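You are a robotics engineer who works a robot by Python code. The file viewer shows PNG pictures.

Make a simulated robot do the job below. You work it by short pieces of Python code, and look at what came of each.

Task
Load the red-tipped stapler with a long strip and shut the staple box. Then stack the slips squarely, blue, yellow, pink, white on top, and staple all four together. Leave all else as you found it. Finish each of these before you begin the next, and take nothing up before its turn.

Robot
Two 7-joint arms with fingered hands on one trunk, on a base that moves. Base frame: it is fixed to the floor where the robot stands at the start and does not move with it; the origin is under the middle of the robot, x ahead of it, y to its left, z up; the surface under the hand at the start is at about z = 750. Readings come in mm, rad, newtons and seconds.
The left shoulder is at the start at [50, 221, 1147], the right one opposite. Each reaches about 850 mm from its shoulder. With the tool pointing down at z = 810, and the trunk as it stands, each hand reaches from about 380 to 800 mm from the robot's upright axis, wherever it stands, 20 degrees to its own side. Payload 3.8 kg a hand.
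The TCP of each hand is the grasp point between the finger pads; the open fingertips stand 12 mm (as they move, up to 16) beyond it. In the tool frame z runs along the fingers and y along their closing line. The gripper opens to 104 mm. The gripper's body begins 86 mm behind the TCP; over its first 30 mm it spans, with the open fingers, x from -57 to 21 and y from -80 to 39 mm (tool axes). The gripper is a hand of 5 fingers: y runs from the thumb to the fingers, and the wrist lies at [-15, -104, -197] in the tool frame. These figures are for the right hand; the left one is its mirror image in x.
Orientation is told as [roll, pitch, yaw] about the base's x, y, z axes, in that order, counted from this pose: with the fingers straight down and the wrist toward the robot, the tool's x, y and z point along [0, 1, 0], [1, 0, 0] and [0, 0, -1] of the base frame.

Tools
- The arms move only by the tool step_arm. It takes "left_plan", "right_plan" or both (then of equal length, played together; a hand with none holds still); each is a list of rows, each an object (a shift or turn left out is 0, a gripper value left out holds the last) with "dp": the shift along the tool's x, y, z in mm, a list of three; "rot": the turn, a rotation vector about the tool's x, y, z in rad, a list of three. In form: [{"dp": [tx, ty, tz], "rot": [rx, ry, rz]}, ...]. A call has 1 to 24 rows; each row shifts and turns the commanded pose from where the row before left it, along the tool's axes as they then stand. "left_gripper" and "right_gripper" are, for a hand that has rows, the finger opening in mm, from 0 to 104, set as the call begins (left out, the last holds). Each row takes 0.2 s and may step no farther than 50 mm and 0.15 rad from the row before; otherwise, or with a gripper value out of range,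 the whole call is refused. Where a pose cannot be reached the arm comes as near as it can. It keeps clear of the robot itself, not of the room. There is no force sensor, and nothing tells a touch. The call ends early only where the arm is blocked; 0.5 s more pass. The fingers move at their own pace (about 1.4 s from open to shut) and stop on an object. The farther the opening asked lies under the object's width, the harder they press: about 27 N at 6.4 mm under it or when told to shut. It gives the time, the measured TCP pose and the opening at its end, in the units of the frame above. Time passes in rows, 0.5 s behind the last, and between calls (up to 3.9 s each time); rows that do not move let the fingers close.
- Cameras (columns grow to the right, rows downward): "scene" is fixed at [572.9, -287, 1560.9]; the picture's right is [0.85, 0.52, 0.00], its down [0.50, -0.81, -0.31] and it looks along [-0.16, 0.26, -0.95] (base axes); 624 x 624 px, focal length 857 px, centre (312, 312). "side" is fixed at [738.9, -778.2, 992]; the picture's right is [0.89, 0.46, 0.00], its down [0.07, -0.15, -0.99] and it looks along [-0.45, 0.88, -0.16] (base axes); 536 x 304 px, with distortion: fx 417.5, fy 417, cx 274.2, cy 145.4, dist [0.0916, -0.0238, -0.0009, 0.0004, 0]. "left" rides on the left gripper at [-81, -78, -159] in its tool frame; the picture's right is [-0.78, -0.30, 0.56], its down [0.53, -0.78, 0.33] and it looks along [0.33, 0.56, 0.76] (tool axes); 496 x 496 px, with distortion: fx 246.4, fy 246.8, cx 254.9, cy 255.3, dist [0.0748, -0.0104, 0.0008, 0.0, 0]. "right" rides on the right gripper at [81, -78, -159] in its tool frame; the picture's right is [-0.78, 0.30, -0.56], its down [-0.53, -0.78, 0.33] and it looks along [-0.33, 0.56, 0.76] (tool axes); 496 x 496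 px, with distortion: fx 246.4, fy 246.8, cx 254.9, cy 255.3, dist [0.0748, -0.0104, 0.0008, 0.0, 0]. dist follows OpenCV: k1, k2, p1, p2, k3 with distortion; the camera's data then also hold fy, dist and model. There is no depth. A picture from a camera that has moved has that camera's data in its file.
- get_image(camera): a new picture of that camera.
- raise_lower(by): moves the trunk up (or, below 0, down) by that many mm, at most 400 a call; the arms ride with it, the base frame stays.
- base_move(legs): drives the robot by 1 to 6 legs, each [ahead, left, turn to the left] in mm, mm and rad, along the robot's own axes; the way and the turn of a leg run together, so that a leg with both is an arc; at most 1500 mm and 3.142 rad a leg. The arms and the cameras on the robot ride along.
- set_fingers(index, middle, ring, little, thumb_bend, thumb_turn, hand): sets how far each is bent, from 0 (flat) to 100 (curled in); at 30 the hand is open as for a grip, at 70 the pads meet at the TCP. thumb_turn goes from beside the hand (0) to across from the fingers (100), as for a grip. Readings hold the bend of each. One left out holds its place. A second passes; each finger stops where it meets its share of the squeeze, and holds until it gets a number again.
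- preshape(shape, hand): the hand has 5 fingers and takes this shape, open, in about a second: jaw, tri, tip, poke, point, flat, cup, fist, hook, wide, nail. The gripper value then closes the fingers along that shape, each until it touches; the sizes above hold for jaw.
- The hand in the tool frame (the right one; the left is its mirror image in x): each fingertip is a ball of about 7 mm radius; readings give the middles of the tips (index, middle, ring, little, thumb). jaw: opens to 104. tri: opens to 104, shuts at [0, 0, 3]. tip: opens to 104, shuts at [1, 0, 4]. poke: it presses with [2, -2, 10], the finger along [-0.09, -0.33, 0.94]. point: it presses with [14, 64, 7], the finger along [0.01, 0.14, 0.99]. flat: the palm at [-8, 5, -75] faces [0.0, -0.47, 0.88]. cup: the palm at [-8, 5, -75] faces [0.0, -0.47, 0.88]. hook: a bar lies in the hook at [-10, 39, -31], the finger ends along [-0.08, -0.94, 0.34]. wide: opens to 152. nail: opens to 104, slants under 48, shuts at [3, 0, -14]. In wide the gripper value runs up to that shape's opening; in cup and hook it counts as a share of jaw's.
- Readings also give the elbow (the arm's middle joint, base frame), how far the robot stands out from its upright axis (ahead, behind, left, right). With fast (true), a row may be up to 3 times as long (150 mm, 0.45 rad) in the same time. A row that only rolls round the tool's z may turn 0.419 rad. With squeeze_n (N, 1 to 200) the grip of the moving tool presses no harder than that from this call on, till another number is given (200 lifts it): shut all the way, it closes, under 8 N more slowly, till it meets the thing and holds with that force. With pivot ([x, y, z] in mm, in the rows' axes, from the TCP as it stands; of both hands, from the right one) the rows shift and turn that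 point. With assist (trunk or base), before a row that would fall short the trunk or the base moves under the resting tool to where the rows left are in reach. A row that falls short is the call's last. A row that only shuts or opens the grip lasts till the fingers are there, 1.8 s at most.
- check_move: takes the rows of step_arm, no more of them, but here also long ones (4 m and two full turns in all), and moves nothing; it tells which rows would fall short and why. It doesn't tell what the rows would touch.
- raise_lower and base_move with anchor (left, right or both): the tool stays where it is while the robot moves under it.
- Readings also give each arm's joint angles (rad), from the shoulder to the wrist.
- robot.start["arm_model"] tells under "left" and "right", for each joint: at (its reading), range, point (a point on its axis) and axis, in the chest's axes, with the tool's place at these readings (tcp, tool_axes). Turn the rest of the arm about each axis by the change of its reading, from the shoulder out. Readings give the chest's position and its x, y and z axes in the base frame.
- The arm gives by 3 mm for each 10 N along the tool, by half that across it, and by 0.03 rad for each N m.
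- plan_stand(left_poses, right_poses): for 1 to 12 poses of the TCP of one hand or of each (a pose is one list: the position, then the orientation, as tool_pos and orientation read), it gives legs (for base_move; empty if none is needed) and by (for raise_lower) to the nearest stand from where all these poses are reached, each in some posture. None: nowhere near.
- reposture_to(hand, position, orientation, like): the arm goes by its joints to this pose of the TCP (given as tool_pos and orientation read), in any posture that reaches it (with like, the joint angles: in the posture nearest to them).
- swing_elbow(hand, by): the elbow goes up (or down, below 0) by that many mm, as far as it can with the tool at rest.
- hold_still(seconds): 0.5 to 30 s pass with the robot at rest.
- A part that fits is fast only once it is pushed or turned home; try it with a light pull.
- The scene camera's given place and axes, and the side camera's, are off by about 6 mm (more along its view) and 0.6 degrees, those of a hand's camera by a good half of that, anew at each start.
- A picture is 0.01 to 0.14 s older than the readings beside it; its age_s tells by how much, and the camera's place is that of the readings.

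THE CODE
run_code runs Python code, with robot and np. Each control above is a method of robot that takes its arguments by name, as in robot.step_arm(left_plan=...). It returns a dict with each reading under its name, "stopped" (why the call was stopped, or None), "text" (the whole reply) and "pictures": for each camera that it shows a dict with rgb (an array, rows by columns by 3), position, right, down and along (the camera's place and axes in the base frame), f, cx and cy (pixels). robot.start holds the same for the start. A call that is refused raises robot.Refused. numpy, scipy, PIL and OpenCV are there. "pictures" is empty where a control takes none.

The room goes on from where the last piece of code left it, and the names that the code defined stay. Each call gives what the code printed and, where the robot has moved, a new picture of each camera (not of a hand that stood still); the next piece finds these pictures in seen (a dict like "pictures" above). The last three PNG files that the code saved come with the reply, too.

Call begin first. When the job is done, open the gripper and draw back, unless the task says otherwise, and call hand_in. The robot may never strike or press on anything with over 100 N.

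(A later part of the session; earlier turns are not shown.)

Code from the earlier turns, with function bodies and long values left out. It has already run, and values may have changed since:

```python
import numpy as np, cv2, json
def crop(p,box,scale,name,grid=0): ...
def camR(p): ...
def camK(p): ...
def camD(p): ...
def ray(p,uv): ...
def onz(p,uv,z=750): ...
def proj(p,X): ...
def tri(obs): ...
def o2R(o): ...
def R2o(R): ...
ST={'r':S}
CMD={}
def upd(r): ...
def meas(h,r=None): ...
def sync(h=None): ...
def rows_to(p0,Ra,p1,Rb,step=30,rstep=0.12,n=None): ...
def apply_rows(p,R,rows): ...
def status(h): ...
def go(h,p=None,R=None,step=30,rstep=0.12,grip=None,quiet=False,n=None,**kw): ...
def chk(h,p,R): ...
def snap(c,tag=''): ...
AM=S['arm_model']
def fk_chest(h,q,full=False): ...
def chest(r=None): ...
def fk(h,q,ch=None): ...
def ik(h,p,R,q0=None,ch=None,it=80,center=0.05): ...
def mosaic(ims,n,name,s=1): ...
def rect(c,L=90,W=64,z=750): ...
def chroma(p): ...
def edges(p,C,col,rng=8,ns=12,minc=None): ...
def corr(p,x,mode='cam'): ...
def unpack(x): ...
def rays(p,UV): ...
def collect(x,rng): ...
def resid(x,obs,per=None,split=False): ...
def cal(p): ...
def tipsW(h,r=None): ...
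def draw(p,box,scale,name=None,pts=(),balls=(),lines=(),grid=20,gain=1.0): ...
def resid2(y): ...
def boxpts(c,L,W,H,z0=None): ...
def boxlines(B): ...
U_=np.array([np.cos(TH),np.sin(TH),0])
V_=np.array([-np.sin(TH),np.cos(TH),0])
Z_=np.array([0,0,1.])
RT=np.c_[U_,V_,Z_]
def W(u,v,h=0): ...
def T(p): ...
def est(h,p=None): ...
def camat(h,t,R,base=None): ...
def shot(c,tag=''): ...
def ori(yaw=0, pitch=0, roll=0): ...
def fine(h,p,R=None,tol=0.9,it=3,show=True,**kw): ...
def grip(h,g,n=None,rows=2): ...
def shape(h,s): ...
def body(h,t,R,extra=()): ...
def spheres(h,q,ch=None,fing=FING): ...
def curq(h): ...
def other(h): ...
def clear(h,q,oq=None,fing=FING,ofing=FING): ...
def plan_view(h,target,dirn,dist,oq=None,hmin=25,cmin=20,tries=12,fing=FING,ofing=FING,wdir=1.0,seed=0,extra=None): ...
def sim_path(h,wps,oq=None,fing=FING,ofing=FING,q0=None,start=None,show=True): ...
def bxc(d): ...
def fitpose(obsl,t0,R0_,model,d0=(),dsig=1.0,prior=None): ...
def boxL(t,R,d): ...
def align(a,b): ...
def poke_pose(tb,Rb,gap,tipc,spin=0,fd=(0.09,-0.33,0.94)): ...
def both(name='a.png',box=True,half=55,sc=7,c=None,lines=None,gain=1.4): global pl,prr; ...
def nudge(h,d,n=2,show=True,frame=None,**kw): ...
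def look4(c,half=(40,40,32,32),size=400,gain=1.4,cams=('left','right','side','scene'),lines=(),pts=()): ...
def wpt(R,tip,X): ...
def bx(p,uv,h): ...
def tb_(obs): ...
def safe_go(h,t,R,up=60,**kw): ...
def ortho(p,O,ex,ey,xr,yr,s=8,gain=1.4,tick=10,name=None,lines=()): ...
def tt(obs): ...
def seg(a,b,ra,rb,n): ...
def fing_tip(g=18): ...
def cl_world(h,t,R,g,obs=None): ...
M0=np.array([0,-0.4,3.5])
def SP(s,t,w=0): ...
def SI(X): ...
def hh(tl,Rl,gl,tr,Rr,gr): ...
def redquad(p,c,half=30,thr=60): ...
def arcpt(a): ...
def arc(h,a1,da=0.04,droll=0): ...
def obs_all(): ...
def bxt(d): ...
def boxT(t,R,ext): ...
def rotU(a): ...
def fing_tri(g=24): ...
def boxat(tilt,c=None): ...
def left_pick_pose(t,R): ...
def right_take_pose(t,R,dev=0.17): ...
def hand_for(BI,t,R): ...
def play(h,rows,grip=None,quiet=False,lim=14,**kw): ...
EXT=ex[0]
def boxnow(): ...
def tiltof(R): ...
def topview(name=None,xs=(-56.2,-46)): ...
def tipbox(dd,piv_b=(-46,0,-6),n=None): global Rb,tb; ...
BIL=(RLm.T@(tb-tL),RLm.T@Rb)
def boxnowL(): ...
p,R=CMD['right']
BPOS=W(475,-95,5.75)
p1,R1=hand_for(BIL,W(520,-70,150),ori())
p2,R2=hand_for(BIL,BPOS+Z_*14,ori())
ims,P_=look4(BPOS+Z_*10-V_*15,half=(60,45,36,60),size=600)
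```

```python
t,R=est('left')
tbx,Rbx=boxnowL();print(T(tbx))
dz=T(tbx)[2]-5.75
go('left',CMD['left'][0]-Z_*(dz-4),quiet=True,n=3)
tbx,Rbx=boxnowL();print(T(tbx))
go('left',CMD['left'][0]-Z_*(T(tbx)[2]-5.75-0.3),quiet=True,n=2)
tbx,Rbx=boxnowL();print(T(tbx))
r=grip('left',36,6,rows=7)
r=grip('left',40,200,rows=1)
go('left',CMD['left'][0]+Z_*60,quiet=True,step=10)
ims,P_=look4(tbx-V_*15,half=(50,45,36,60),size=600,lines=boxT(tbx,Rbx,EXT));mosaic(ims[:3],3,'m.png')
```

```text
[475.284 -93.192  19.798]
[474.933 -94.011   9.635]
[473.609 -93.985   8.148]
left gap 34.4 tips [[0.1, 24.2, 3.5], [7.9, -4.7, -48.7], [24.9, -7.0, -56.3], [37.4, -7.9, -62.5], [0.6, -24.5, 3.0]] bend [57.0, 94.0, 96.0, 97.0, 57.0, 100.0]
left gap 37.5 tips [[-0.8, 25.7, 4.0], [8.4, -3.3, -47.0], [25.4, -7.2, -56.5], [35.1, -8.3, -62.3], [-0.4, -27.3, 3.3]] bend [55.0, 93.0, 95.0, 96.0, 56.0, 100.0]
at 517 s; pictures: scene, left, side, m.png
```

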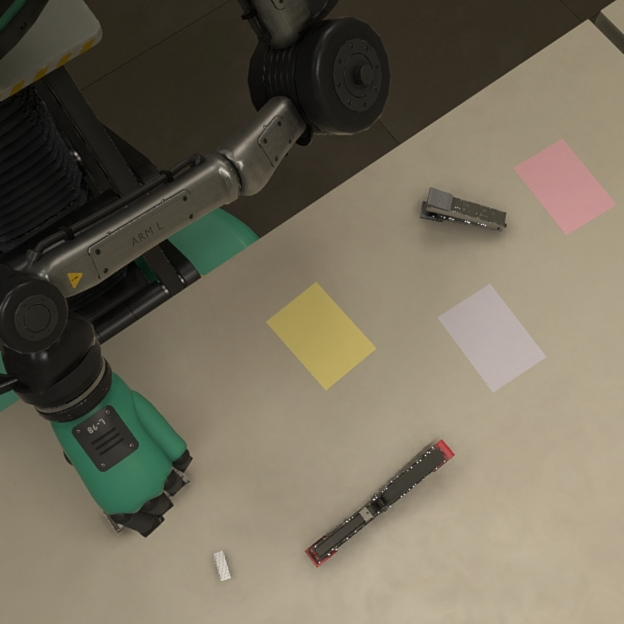

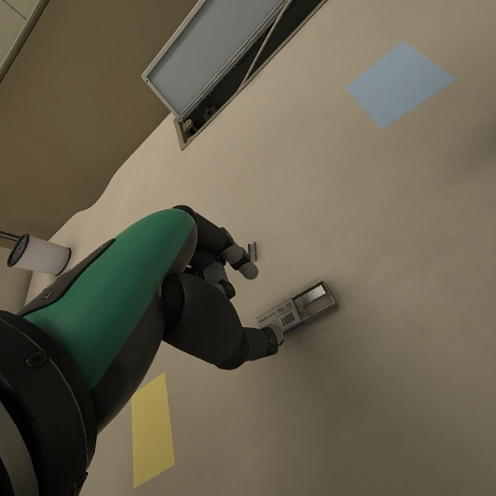

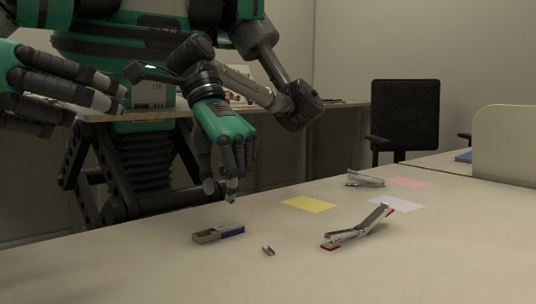

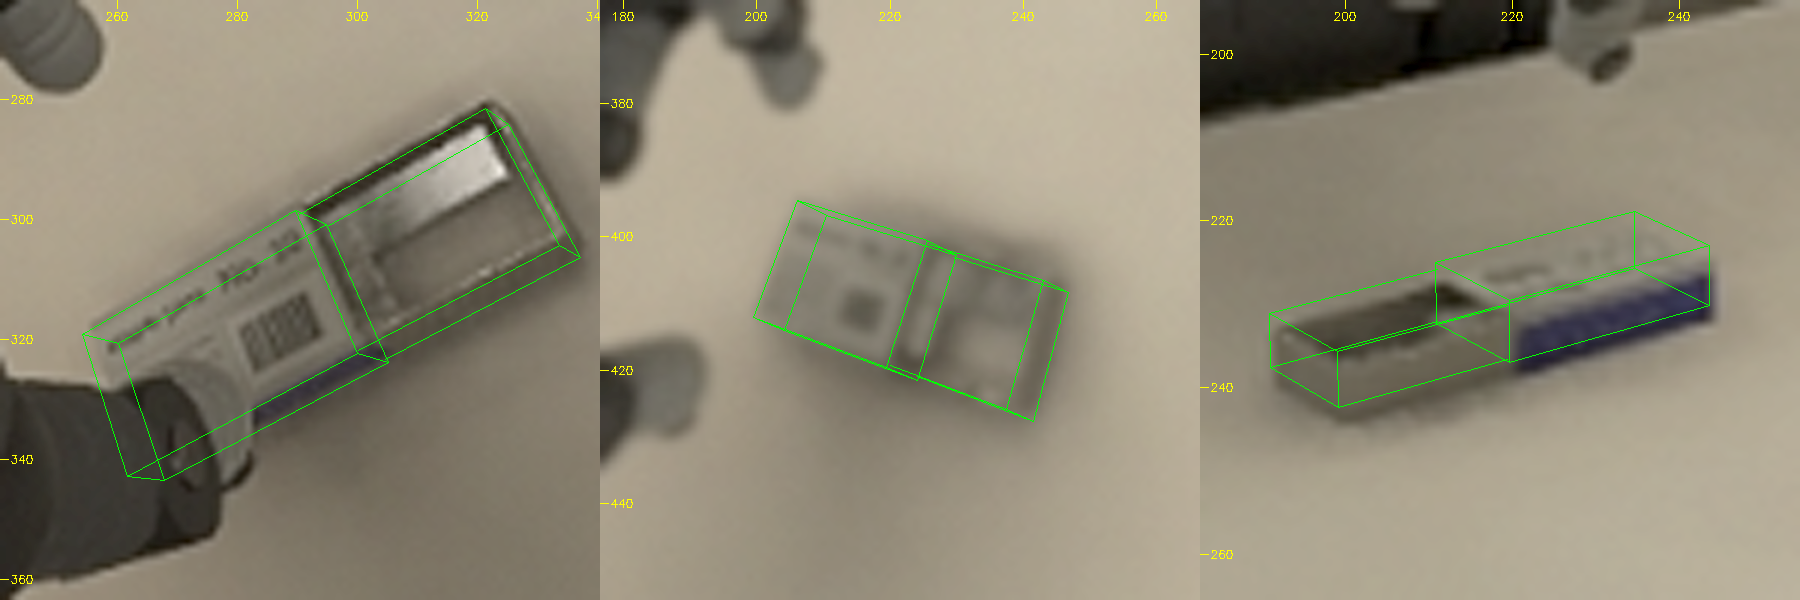

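```python
BOX2=(tbx.copy(),Rbx.copy())
t,R,q=plan_view('left',W(520,-110,4),W(0.0,-0.35,1)-W(0,0,0),125,extra=np.array([[*W(474,-94,6),25],[*W(474,-130,6),20],[*SP(70,10),20],[*SP(30,10),20],[*SP(-10,20),20],[*SP(-50,35),20]]))
VP=(t,R)
sc=shot('scene')
ortho(sc,W(566,-91,1),-V_,U_,(-25,25),(-25,25),s=14,gain=1.0,tick=5,name='m.png')
```

```text
view cost 0.77 tcp [564.112  -7.969  36.958] ori [ 0.236 -0.324  0.505] dist 145 ang 0.06 ab [0.69 0.62] clear 20 h 25 q [ 1.5   0.12 -1.97  1.58  0.61 -1.86  2.06]
at 517 s; pictures: m.png
```

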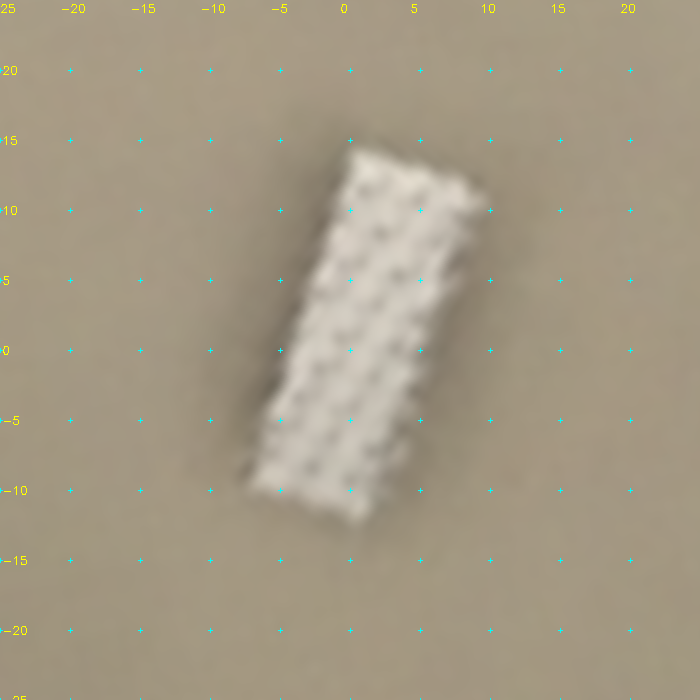

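```python
SC0=W(566.9,-92.1,0);sy=-0.32
SA=RT@np.array([np.cos(sy),np.sin(sy),0])
RN=ori(sy-np.pi/2,0,0);print(RN[:,0]@SA)
p1=SC0-SA*7+Z_*45
sim_path('left',[(W(520,-95,90),ori(-0.9)),(p1,RN)])
go('left',W(520,-95,90),ori(-0.9),quiet=True,rstep=0.12)
go('left',p1,RN,rstep=0.12)
shape('left','nail')
r=grip('left',20,200,rows=6)
ims,P_=look4(p1+Z_*5,half=(70,70,45,60),size=600);mosaic(ims,2,'m.png')
```

```text
1.0
  leg: ikerr 0.0 0.000 margin 0.34 clear 143 h 62 [ 1.    0.5  -1.16  1.91  0.8  -1.17  0.34]
  leg: ikerr 0.0 0.000 margin 0.66 clear 156 h 33 [ 1.13  0.28 -1.15  1.23  1.55 -1.29 -1.14]
left t 521.8 pos [ 483.5 -294.7  793.2] ori [ 0.004  0.001 -2.283] err [ 0.521  3.123 -1.3  ] [-0.002 -0.004  0.001] gap 38.8 q [ 1.1   0.28 -1.11  1.24  1.52 -1.32 -1.15] stop None
left gap 19.6 tips [[-3.3, 16.7, -13.7], [8.7, -3.8, -47.1], [25.0, -6.8, -55.0], [37.1, -8.4, -61.8], [-1.4, -18.3, -14.9]] bend [72.0, 93.0, 95.0, 97.0, 50.0, 100.0]
at 526 s; pictures: scene, left, side, m.png
```

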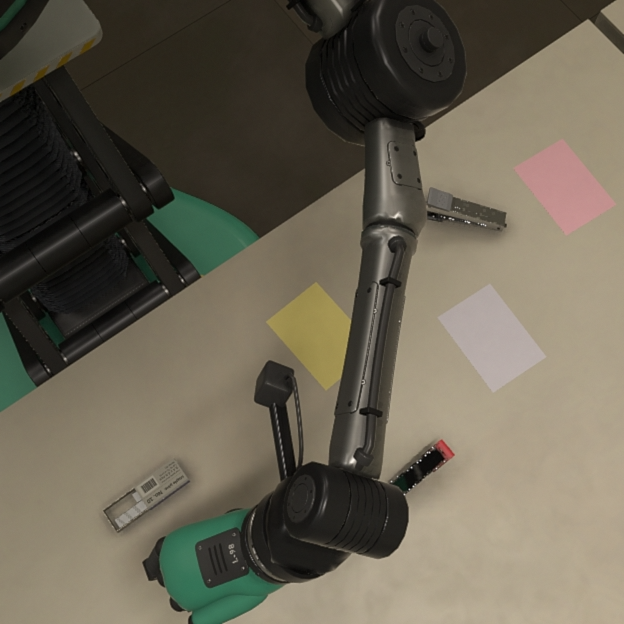

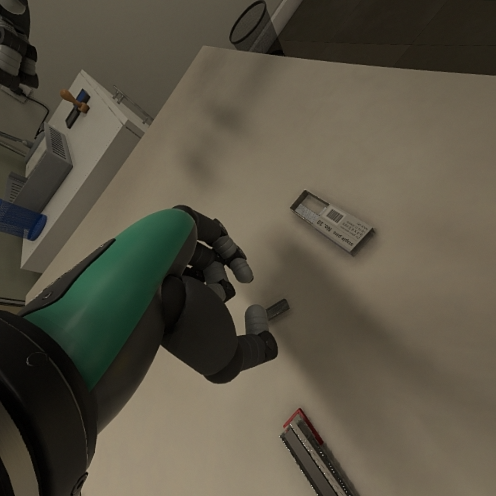

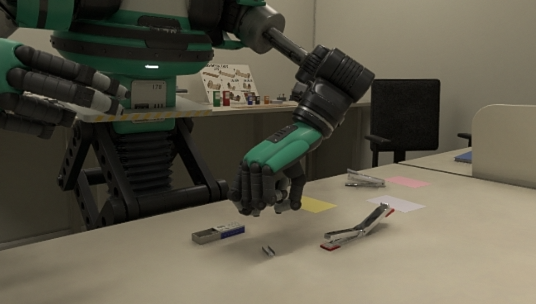

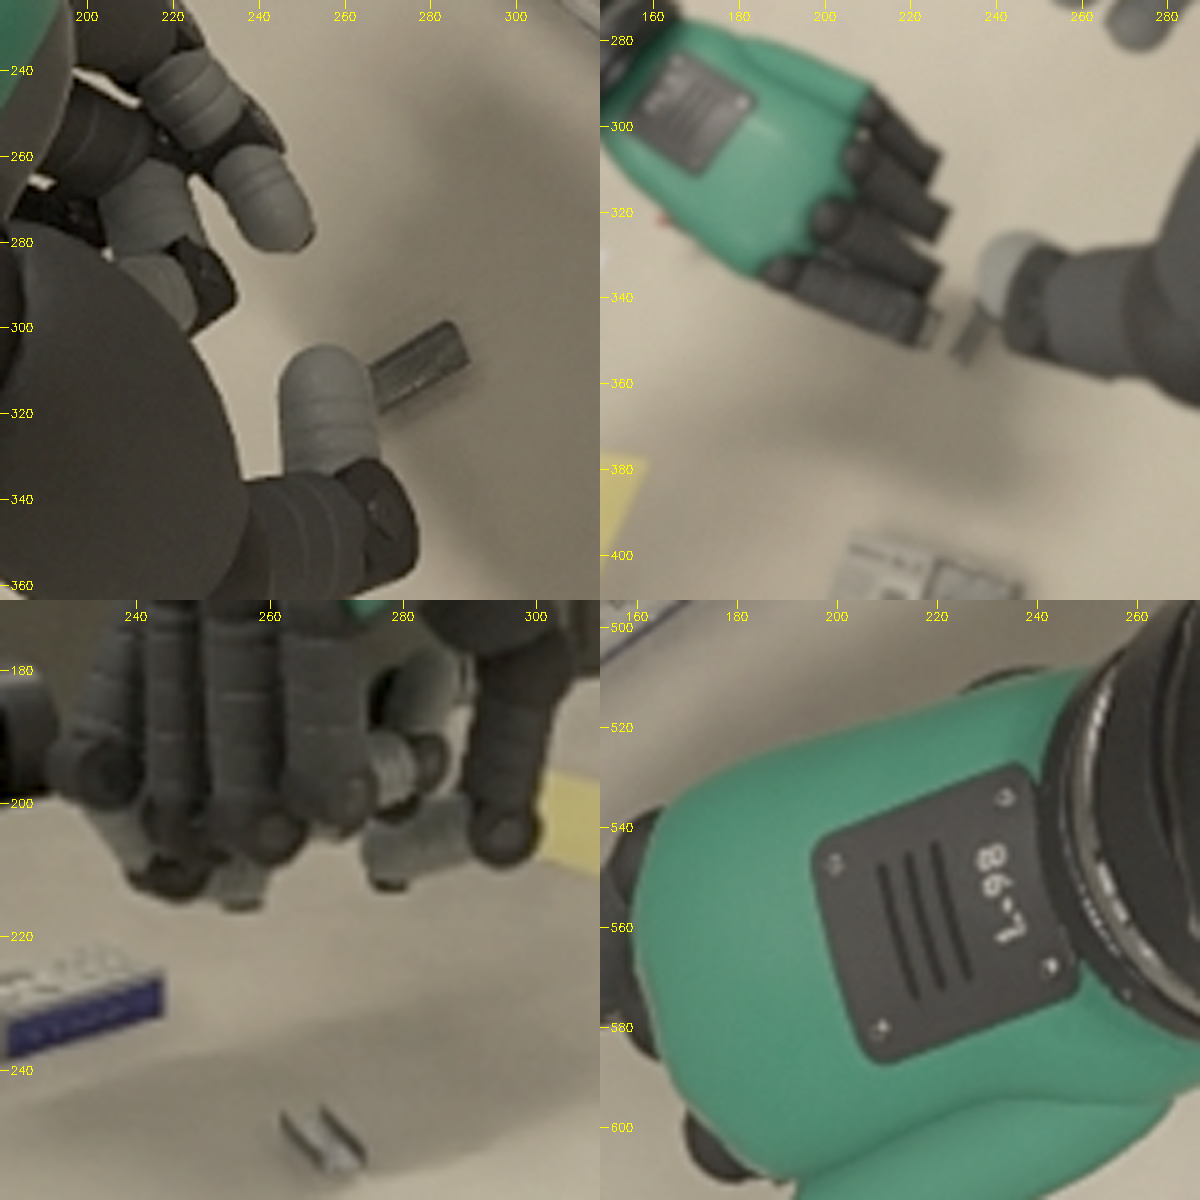

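```python
SLEN,SWID,SHT=25.0,9.4,4.8
def stripL(c,R):
    # c = centre of the crown's outer face; R: x along, z from crown to leg tips
    g=lambda x,y,z:c+R@np.array([x*SLEN/2,y*SWID/2,z*SHT])
    L=[np.array([g(-1,-1,0),g(1,-1,0),g(1,1,0),g(-1,1,0),g(-1,-1,0)])]
    for j in(-1,1): L.append(np.array([g(-1,j,0),g(-1,j,1),g(1,j,1),g(1,j,0)]))
    return L
RS0=np.c_[SA,np.cross(Z_,SA),Z_]
NM=np.array([-2.4,-0.8,-14.3])
pick=SC0-SA*7.5
fine('left',wpt(RN,NM,pick+Z_*17),RN,step=10,tol=0.7)
B=shot('left')['B'];print(((B[[0,4]]-SC0)@RS0).round(1))
ims,P_=look4(SC0+Z_*4,half=(36,30,24,30),size=600,lines=stripL(SC0,RS0),pts=B[[0,4]]);mosaic(ims[:3],3,'m.png')
```

```text
left at [561.867 -90.993   2.24 ] err [ 0.059  0.262 -0.46 ] 0.004 k 0 gap 19.6 q [ 1.06  0.24 -1.12  1.14  1.5  -1.27 -1.24]
[[ -8.5 -17.2  16. ]
 [ -6.5  17.8  17.1]]
at 528 s; pictures: scene, left, side, m.png
```

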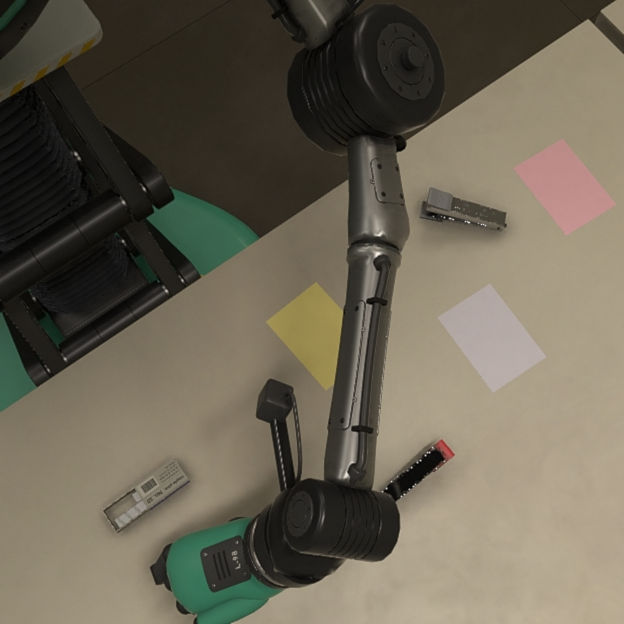

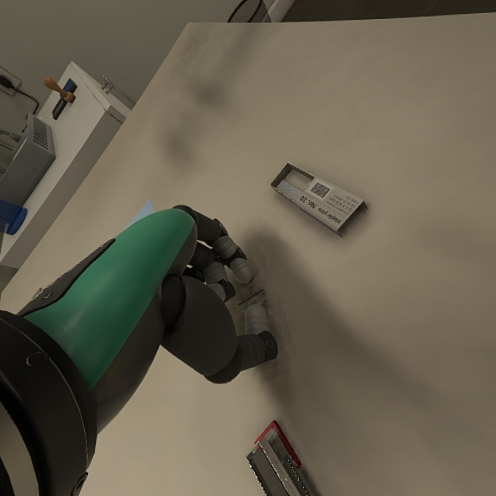

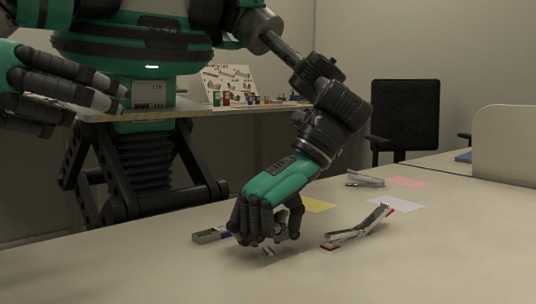

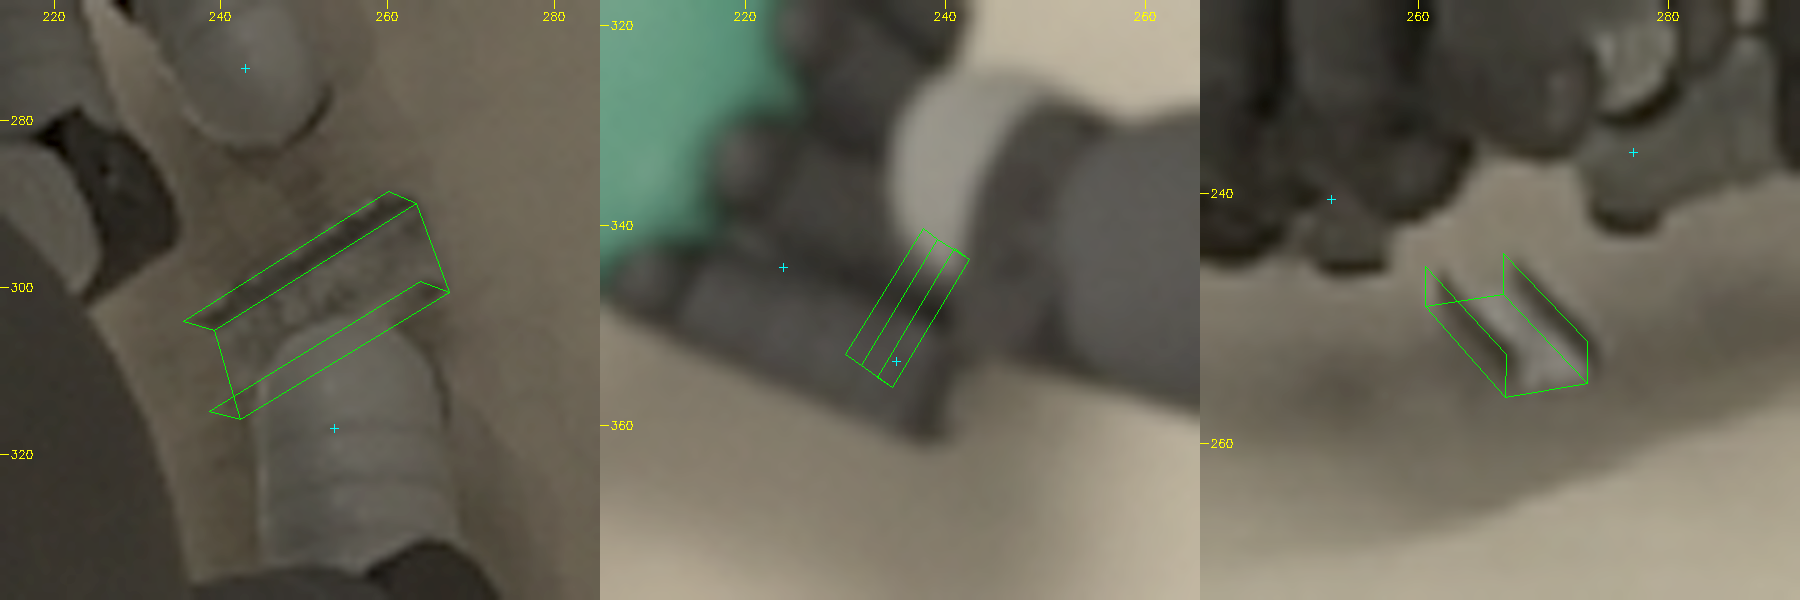

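```python
go('left',CMD['left'][0]-Z_*5+SA*0.4,quiet=True,n=2)
B=shot('left')['B'];print(((B[[0,4]]-SC0)@RS0).round(1))
hz=((B[[0,4]]-SC0)@RS0)[:,2].mean()
go('left',CMD['left'][0]-Z_*(hz-7.2),quiet=True,n=2)
B=shot('left')['B'];print(((B[[0,4]]-SC0)@RS0).round(1))
ims,P_=look4(SC0+Z_*4,half=(36,30,24,30),size=600,lines=stripL(SC0,RS0),pts=B[[0,4]],cams=('left','side'))
r=grip('left',0,5,rows=6)
B=shot('left')['B'];print(((B[[0,4]]-SC0)@RS0).round(1))
i2,P_=look4(SC0+Z_*4,half=(36,24),size=600,lines=stripL(SC0,RS0),pts=B[[0,4]],cams=('left','side'));mosaic(ims+i2,2,'m.png')
```

```text
[[ -8.1 -16.6  11.7]
 [ -6.1  18.4  12.9]]
[[ -7.5 -17.2   8.3]
 [ -5.7  18.3   8.8]]
left gap 5.9 tips [[-3.2, 8.8, -14.3], [8.0, -3.9, -55.5], [24.4, -7.1, -62.2], [35.8, -6.9, -68.0], [-3.2, -12.3, -14.5]] bend [75.0, 99.0, 100.0, 100.0, 50.0, 100.0]
[[-7.7 -8.5  8.3]
 [-7.7 12.6  8.5]]
at 531 s; pictures: scene, left, side, m.png
```

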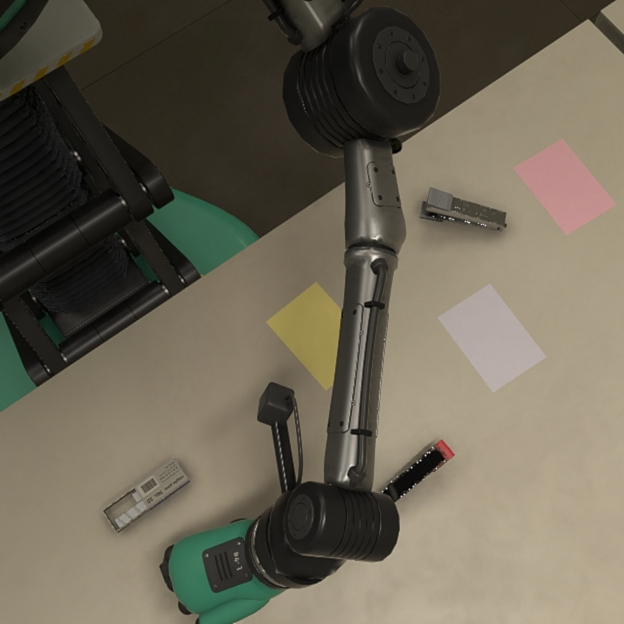

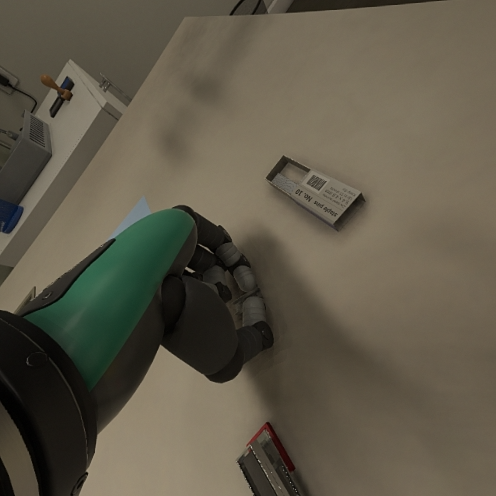

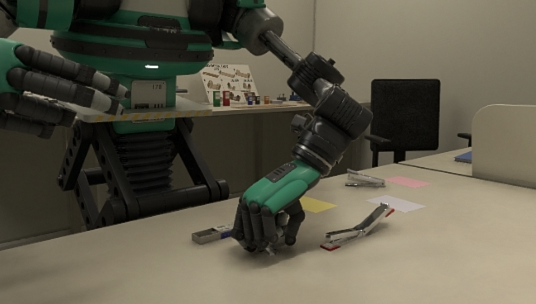

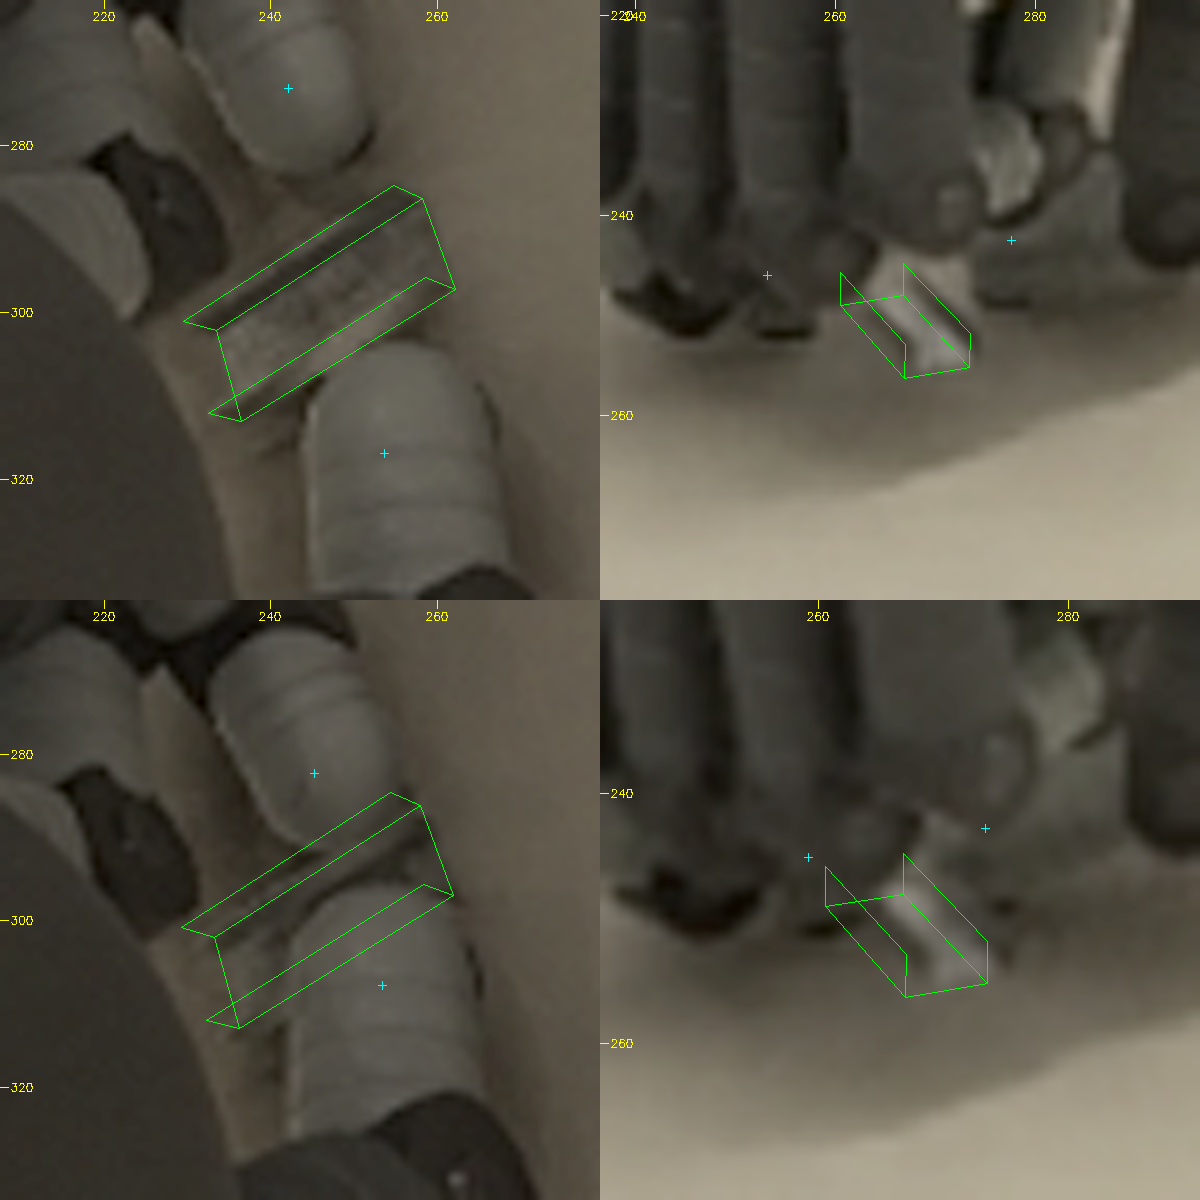

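```python
tA,RA=est('left')
go('left',CMD['left'][0]+Z_*10,quiet=True,n=3)
tB,RB_=est('left');print(T(tB)-T(tA),ST['r']['left_finger_gap'],ST['r']['left_fingertips'])
cS=SC0+RS0[:,1]*2+(tB-tA)
B=shot('left')['B']
i2,P_=look4(cS+Z_*2,half=(30,20),size=700,lines=stripL(cS,RS0),pts=B[[0,4]],cams=('left','side'),gain=1.7);mosaic(i2,2,'m.png')
```

```text
[0.121 0.106 8.006] 5.5 [[-4.3, 7.6, -13.8], [8.1, -2.1, -57.5], [25.5, -5.7, -64.5], [37.4, -5.6, -68.9], [-3.2, -12.3, -14.5]]
at 532 s; pictures: scene, left, side, m.png
```

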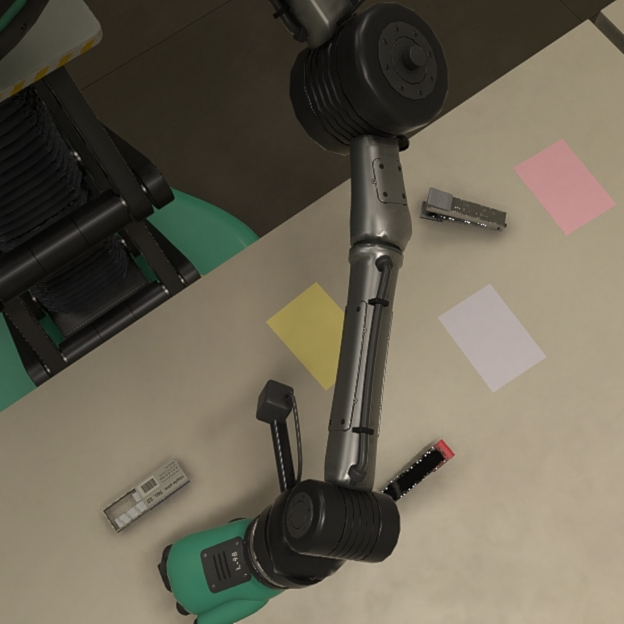

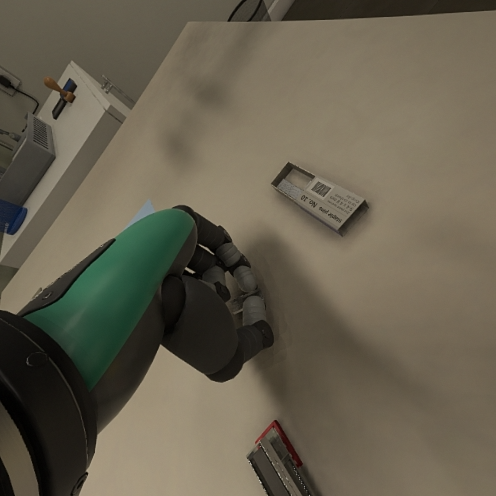

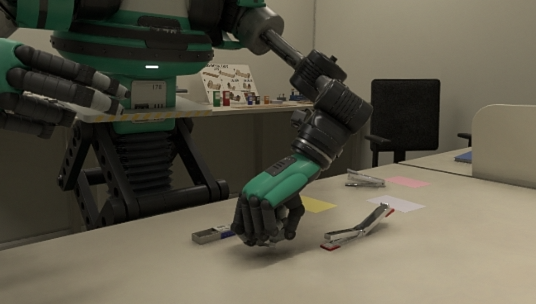

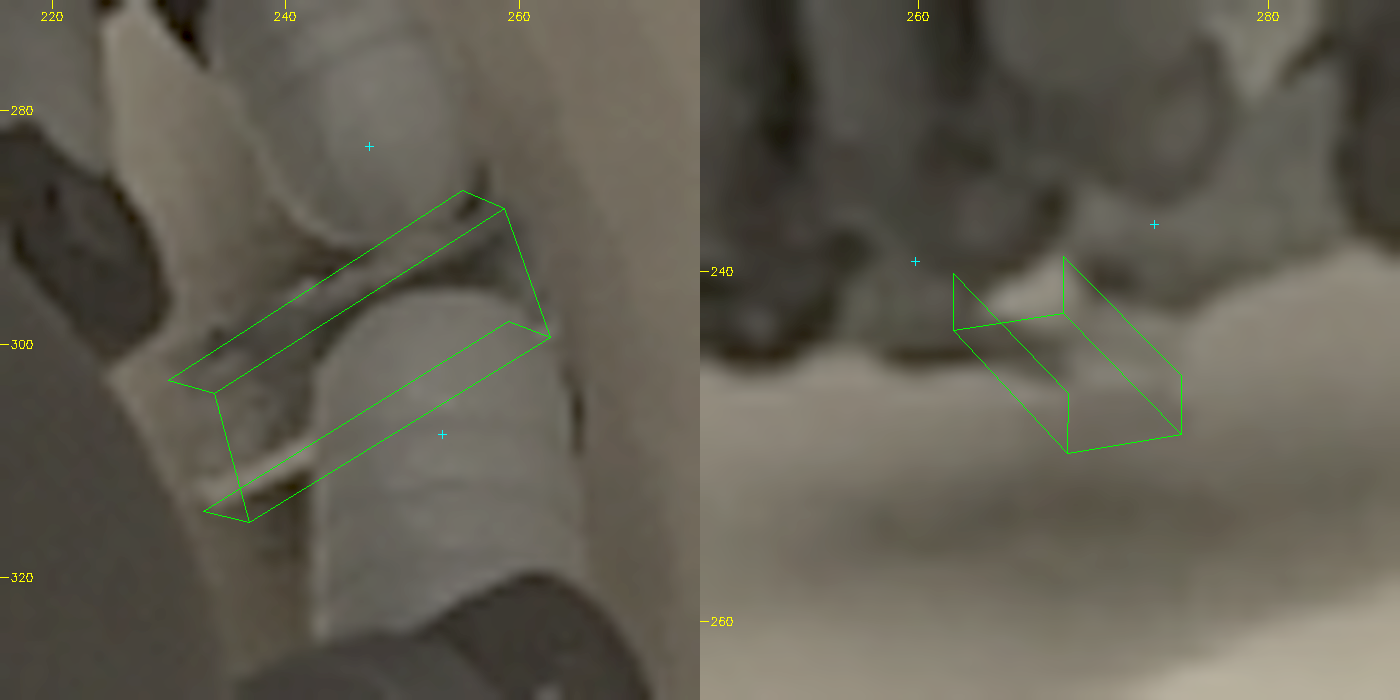

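```python
a=shot('left')
go('left',CMD['left'][0]+Z_*16,quiet=True,n=3)
upd(robot.hold_still(seconds=3))
b=shot('left');print(ST['r']['left_finger_gap'],ST['r']['left_fingertips'])
tC,_=est('left');cS2=cS+(tC-tB)
sd=shot('side');uv=proj(sd,cS2)
mosaic([draw(a,(220,270,275,325),11,gain=1.8),draw(b,(220,270,275,325),11,gain=1.8),draw(sd,(uv[0]-20,uv[1]-20,uv[0]+20,uv[1]+20),15,gain=1.6)],3,'m.png')
```

```text
4.7 [[-4.3, 7.6, -13.8], [8.1, -2.1, -57.5], [24.9, -4.8, -63.6], [37.4, -5.6, -68.9], [-2.4, -10.9, -14.5]]
at 536 s; pictures: scene, left, side, m.png
```

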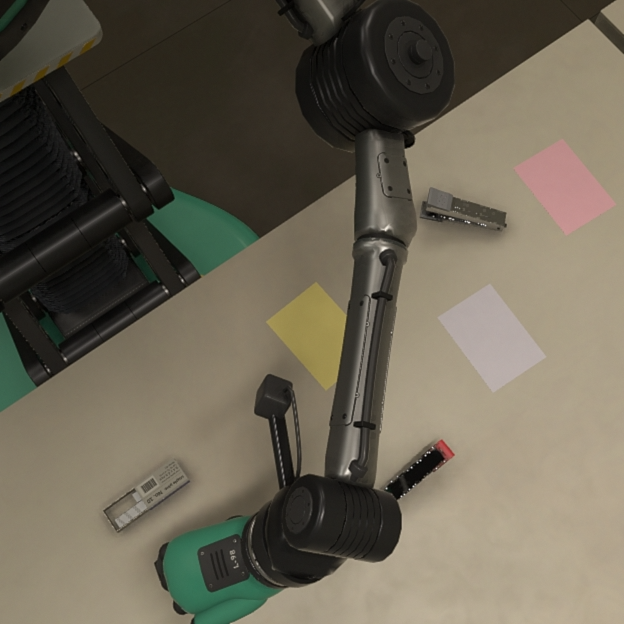

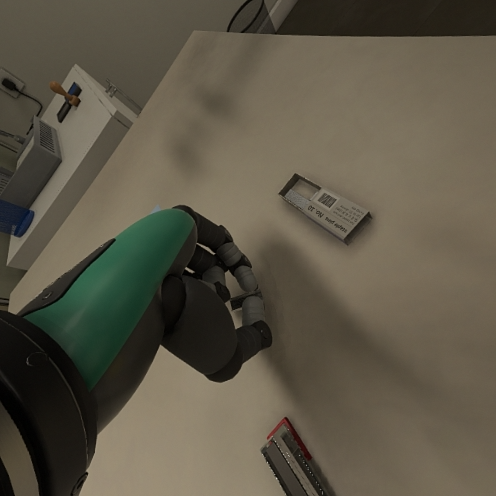

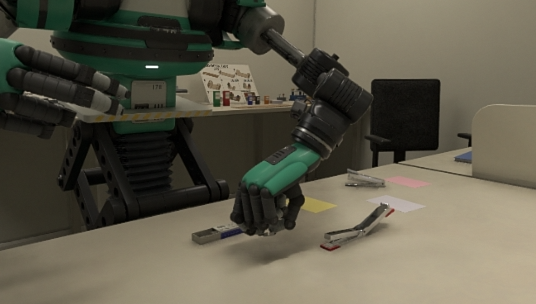

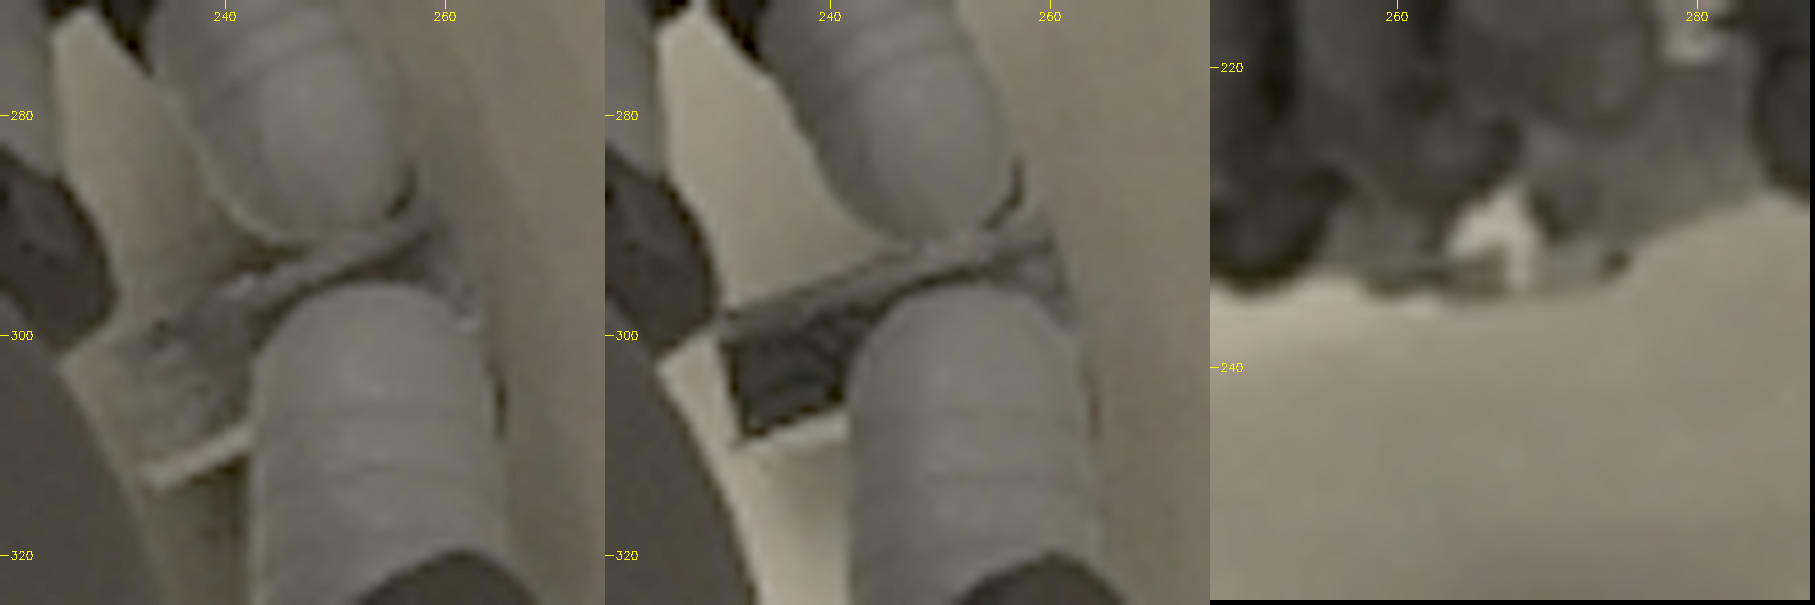

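```python
ims=[draw(b,(220,270,275,325),8,gain=1.8)]
for k in range(3):
    upd(robot.hold_still(seconds=5))
    b=shot('left');print(ST['r']['left_finger_gap'],b['tips'][[0,4]])
    ims.append(draw(b,(220,270,275,325),8,gain=1.8))
mosaic(ims,4,'m.png')
```

```text
3.5 [[ -4.3   7.6 -13.8]
 [ -2.5 -11.6 -15. ]]
3.9 [[ -4.3   7.3 -13.8]
 [ -1.8 -11.4 -14.9]]
3.0 [[ -3.8   7.  -13.5]
 [ -3.  -10.9 -15.2]]
at 551 s; pictures: scene, side, m.png
```

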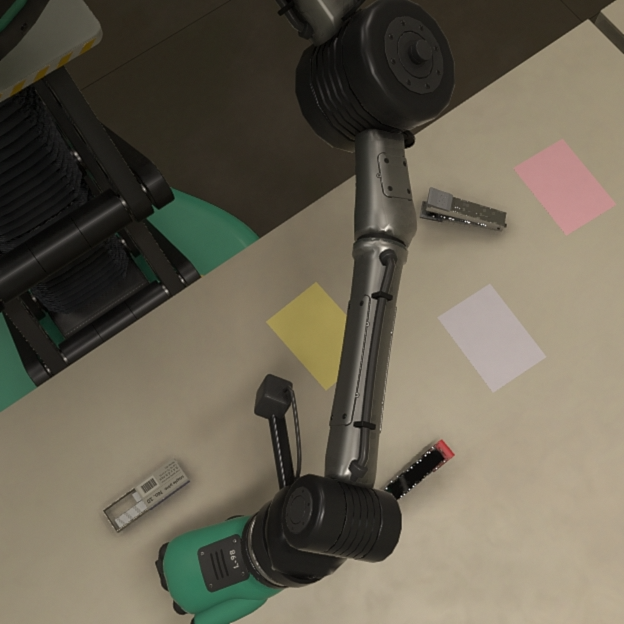

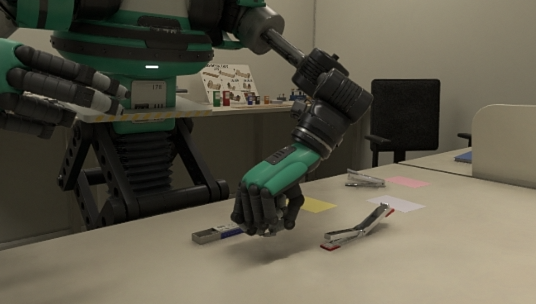

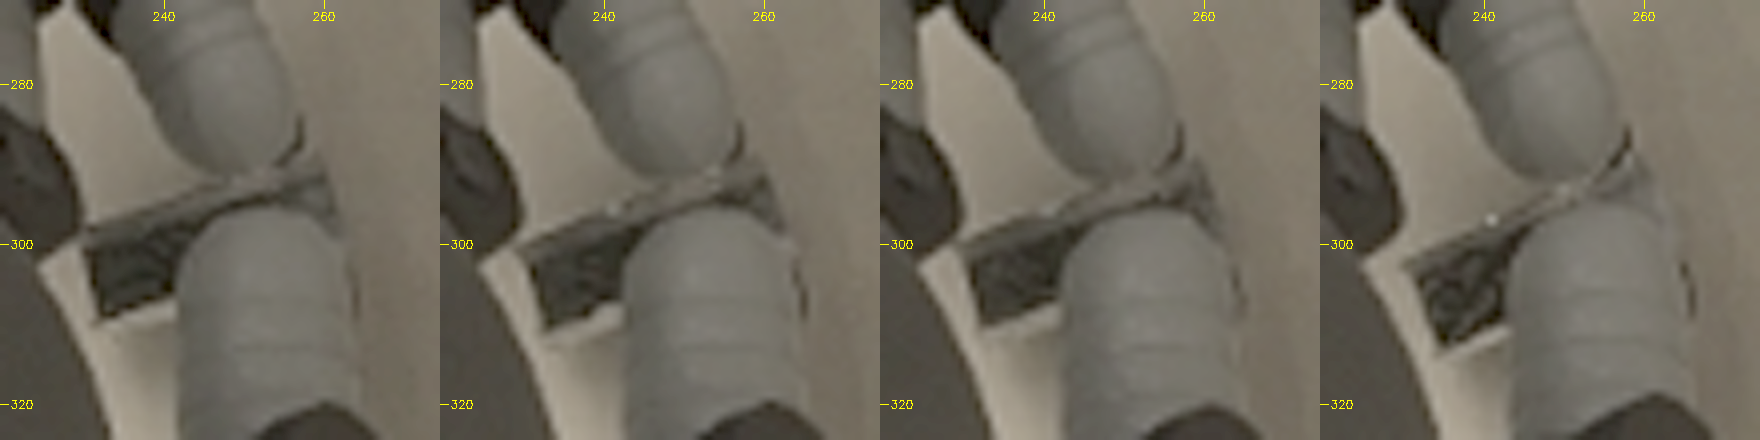

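```python
p,R=CMD['left']
pc=p+R@NM
go('left',wpt(ori(-0.5),NM,W(560,-120,36)),ori(-0.5),rstep=0.1,step=10,quiet=True)
b=shot('left');print(ST['r']['left_finger_gap'],b['tips'][[0,4]])
c=b['B'][[0,4]].mean(0)
ims,P_=look4(c-Z_*4,half=(28,24,20,30),size=600,pts=b['B'][[0,4]],gain=1.7);mosaic(ims[:3],3,'m.png')
```

```text
3.0 [[ -3.8   7.  -13.5]
 [ -3.  -10.9 -15.2]]
at 554 s; pictures: scene, left, side, m.png
```

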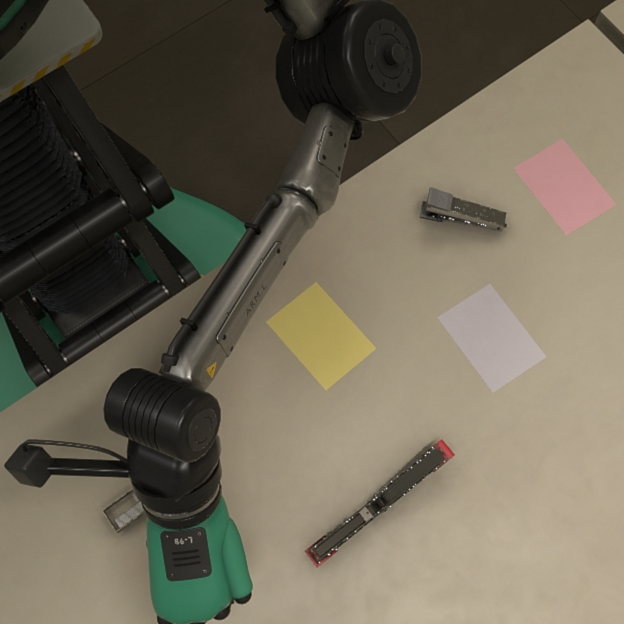

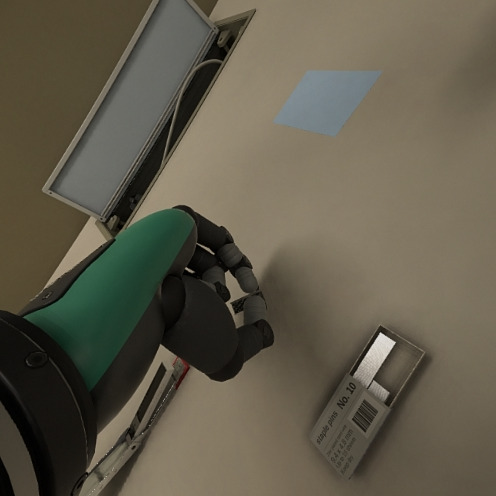

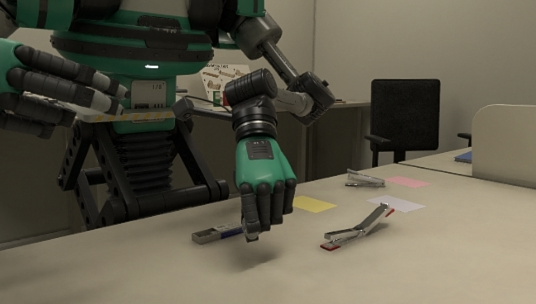

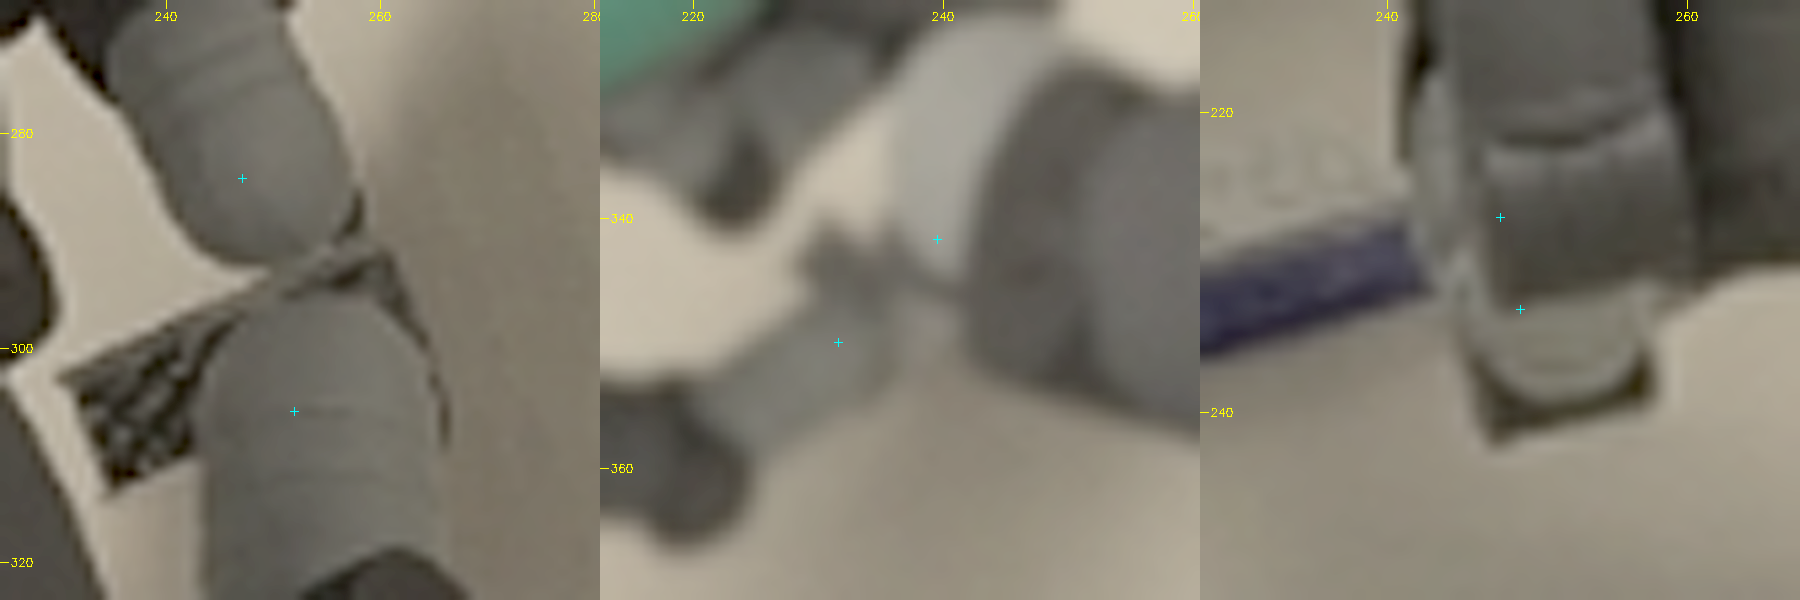

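```python
print(np.array(AM['left']['range']).round(2).tolist(),np.array(AM['right']['range']).round(2).tolist())
HP=W(570,-70,175)
for rl in(-1.4,-1.7,-2.0):
    R=ori(0,0,rl);print('left',rl);sim_path('left',[(wpt(ori(-0.2,0,-0.4),NM,W(560,-70,110)),ori(-0.2,0,-0.4)),(wpt(R,NM,HP),R)])
for rr in(1.7,2.0,2.3):
    R=ori(0,0,rr);print('right',rr);sim_path('right',[(wpt(R,M0,HP-V_*60),R)])
```

```text
[[-1.15, 2.97], [-0.4, 2.57], [-2.57, 2.57], [0.03, 2.51], [-2.86, 2.86], [-2.01, 2.01], [-3.0, 3.0]] [[-1.15, 2.97], [-0.4, 2.57], [-2.57, 2.57], [0.03, 2.51], [-2.86, 2.86], [-2.01, 2.01], [-3.0, 3.0]]
left -1.4
  leg: ikerr 0.0 0.000 margin 0.59 clear 142 h 28 [ 0.75  0.5  -0.89  1.93  0.57 -1.17  0.95]
  leg: ikerr 0.0 0.000 margin 0.56 clear 188 h 93 [ 0.42  0.58 -0.66  1.9   1.21 -0.34  0.9 ]
left -1.7
  leg: ikerr 0.0 0.000 margin 0.59 clear 142 h 28 [ 0.75  0.5  -0.89  1.93  0.57 -1.17  0.95]
  leg: ikerr 0.0 0.000 margin 0.57 clear 187 h 61 [ 0.23  0.33 -0.45  1.76  1.89 -0.43  0.14]
left -2.0
  leg: ikerr 0.0 0.000 margin 0.59 clear 142 h 28 [ 0.75  0.5  -0.89  1.93  0.57 -1.17  0.95]
  leg: ikerr 0.0 0.000 margin 0.40 clear 186 h 35 [ 0.14 -0.   -0.24  1.59  2.08 -0.71 -0.13]
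right 1.7
  leg: ikerr 0.0 0.000 margin 0.58 clear 22 h 53 [ 0.1   0.24 -0.    1.77  1.82 -0.86  0.18]
right 2.0
  leg: ikerr 0.0 0.000 margin 0.45 clear 5 h 30 [ 0.1   0.05  0.07  1.6   2.03 -0.98  0.03]
right 2.3
  leg: ikerr 0.0 0.000 margin 0.28 clear -10 h -18 [ 0.13 -0.12  0.13  1.44  2.19 -1.11 -0.04]
at 554 s; pictures: none, as the robot has not moved
```

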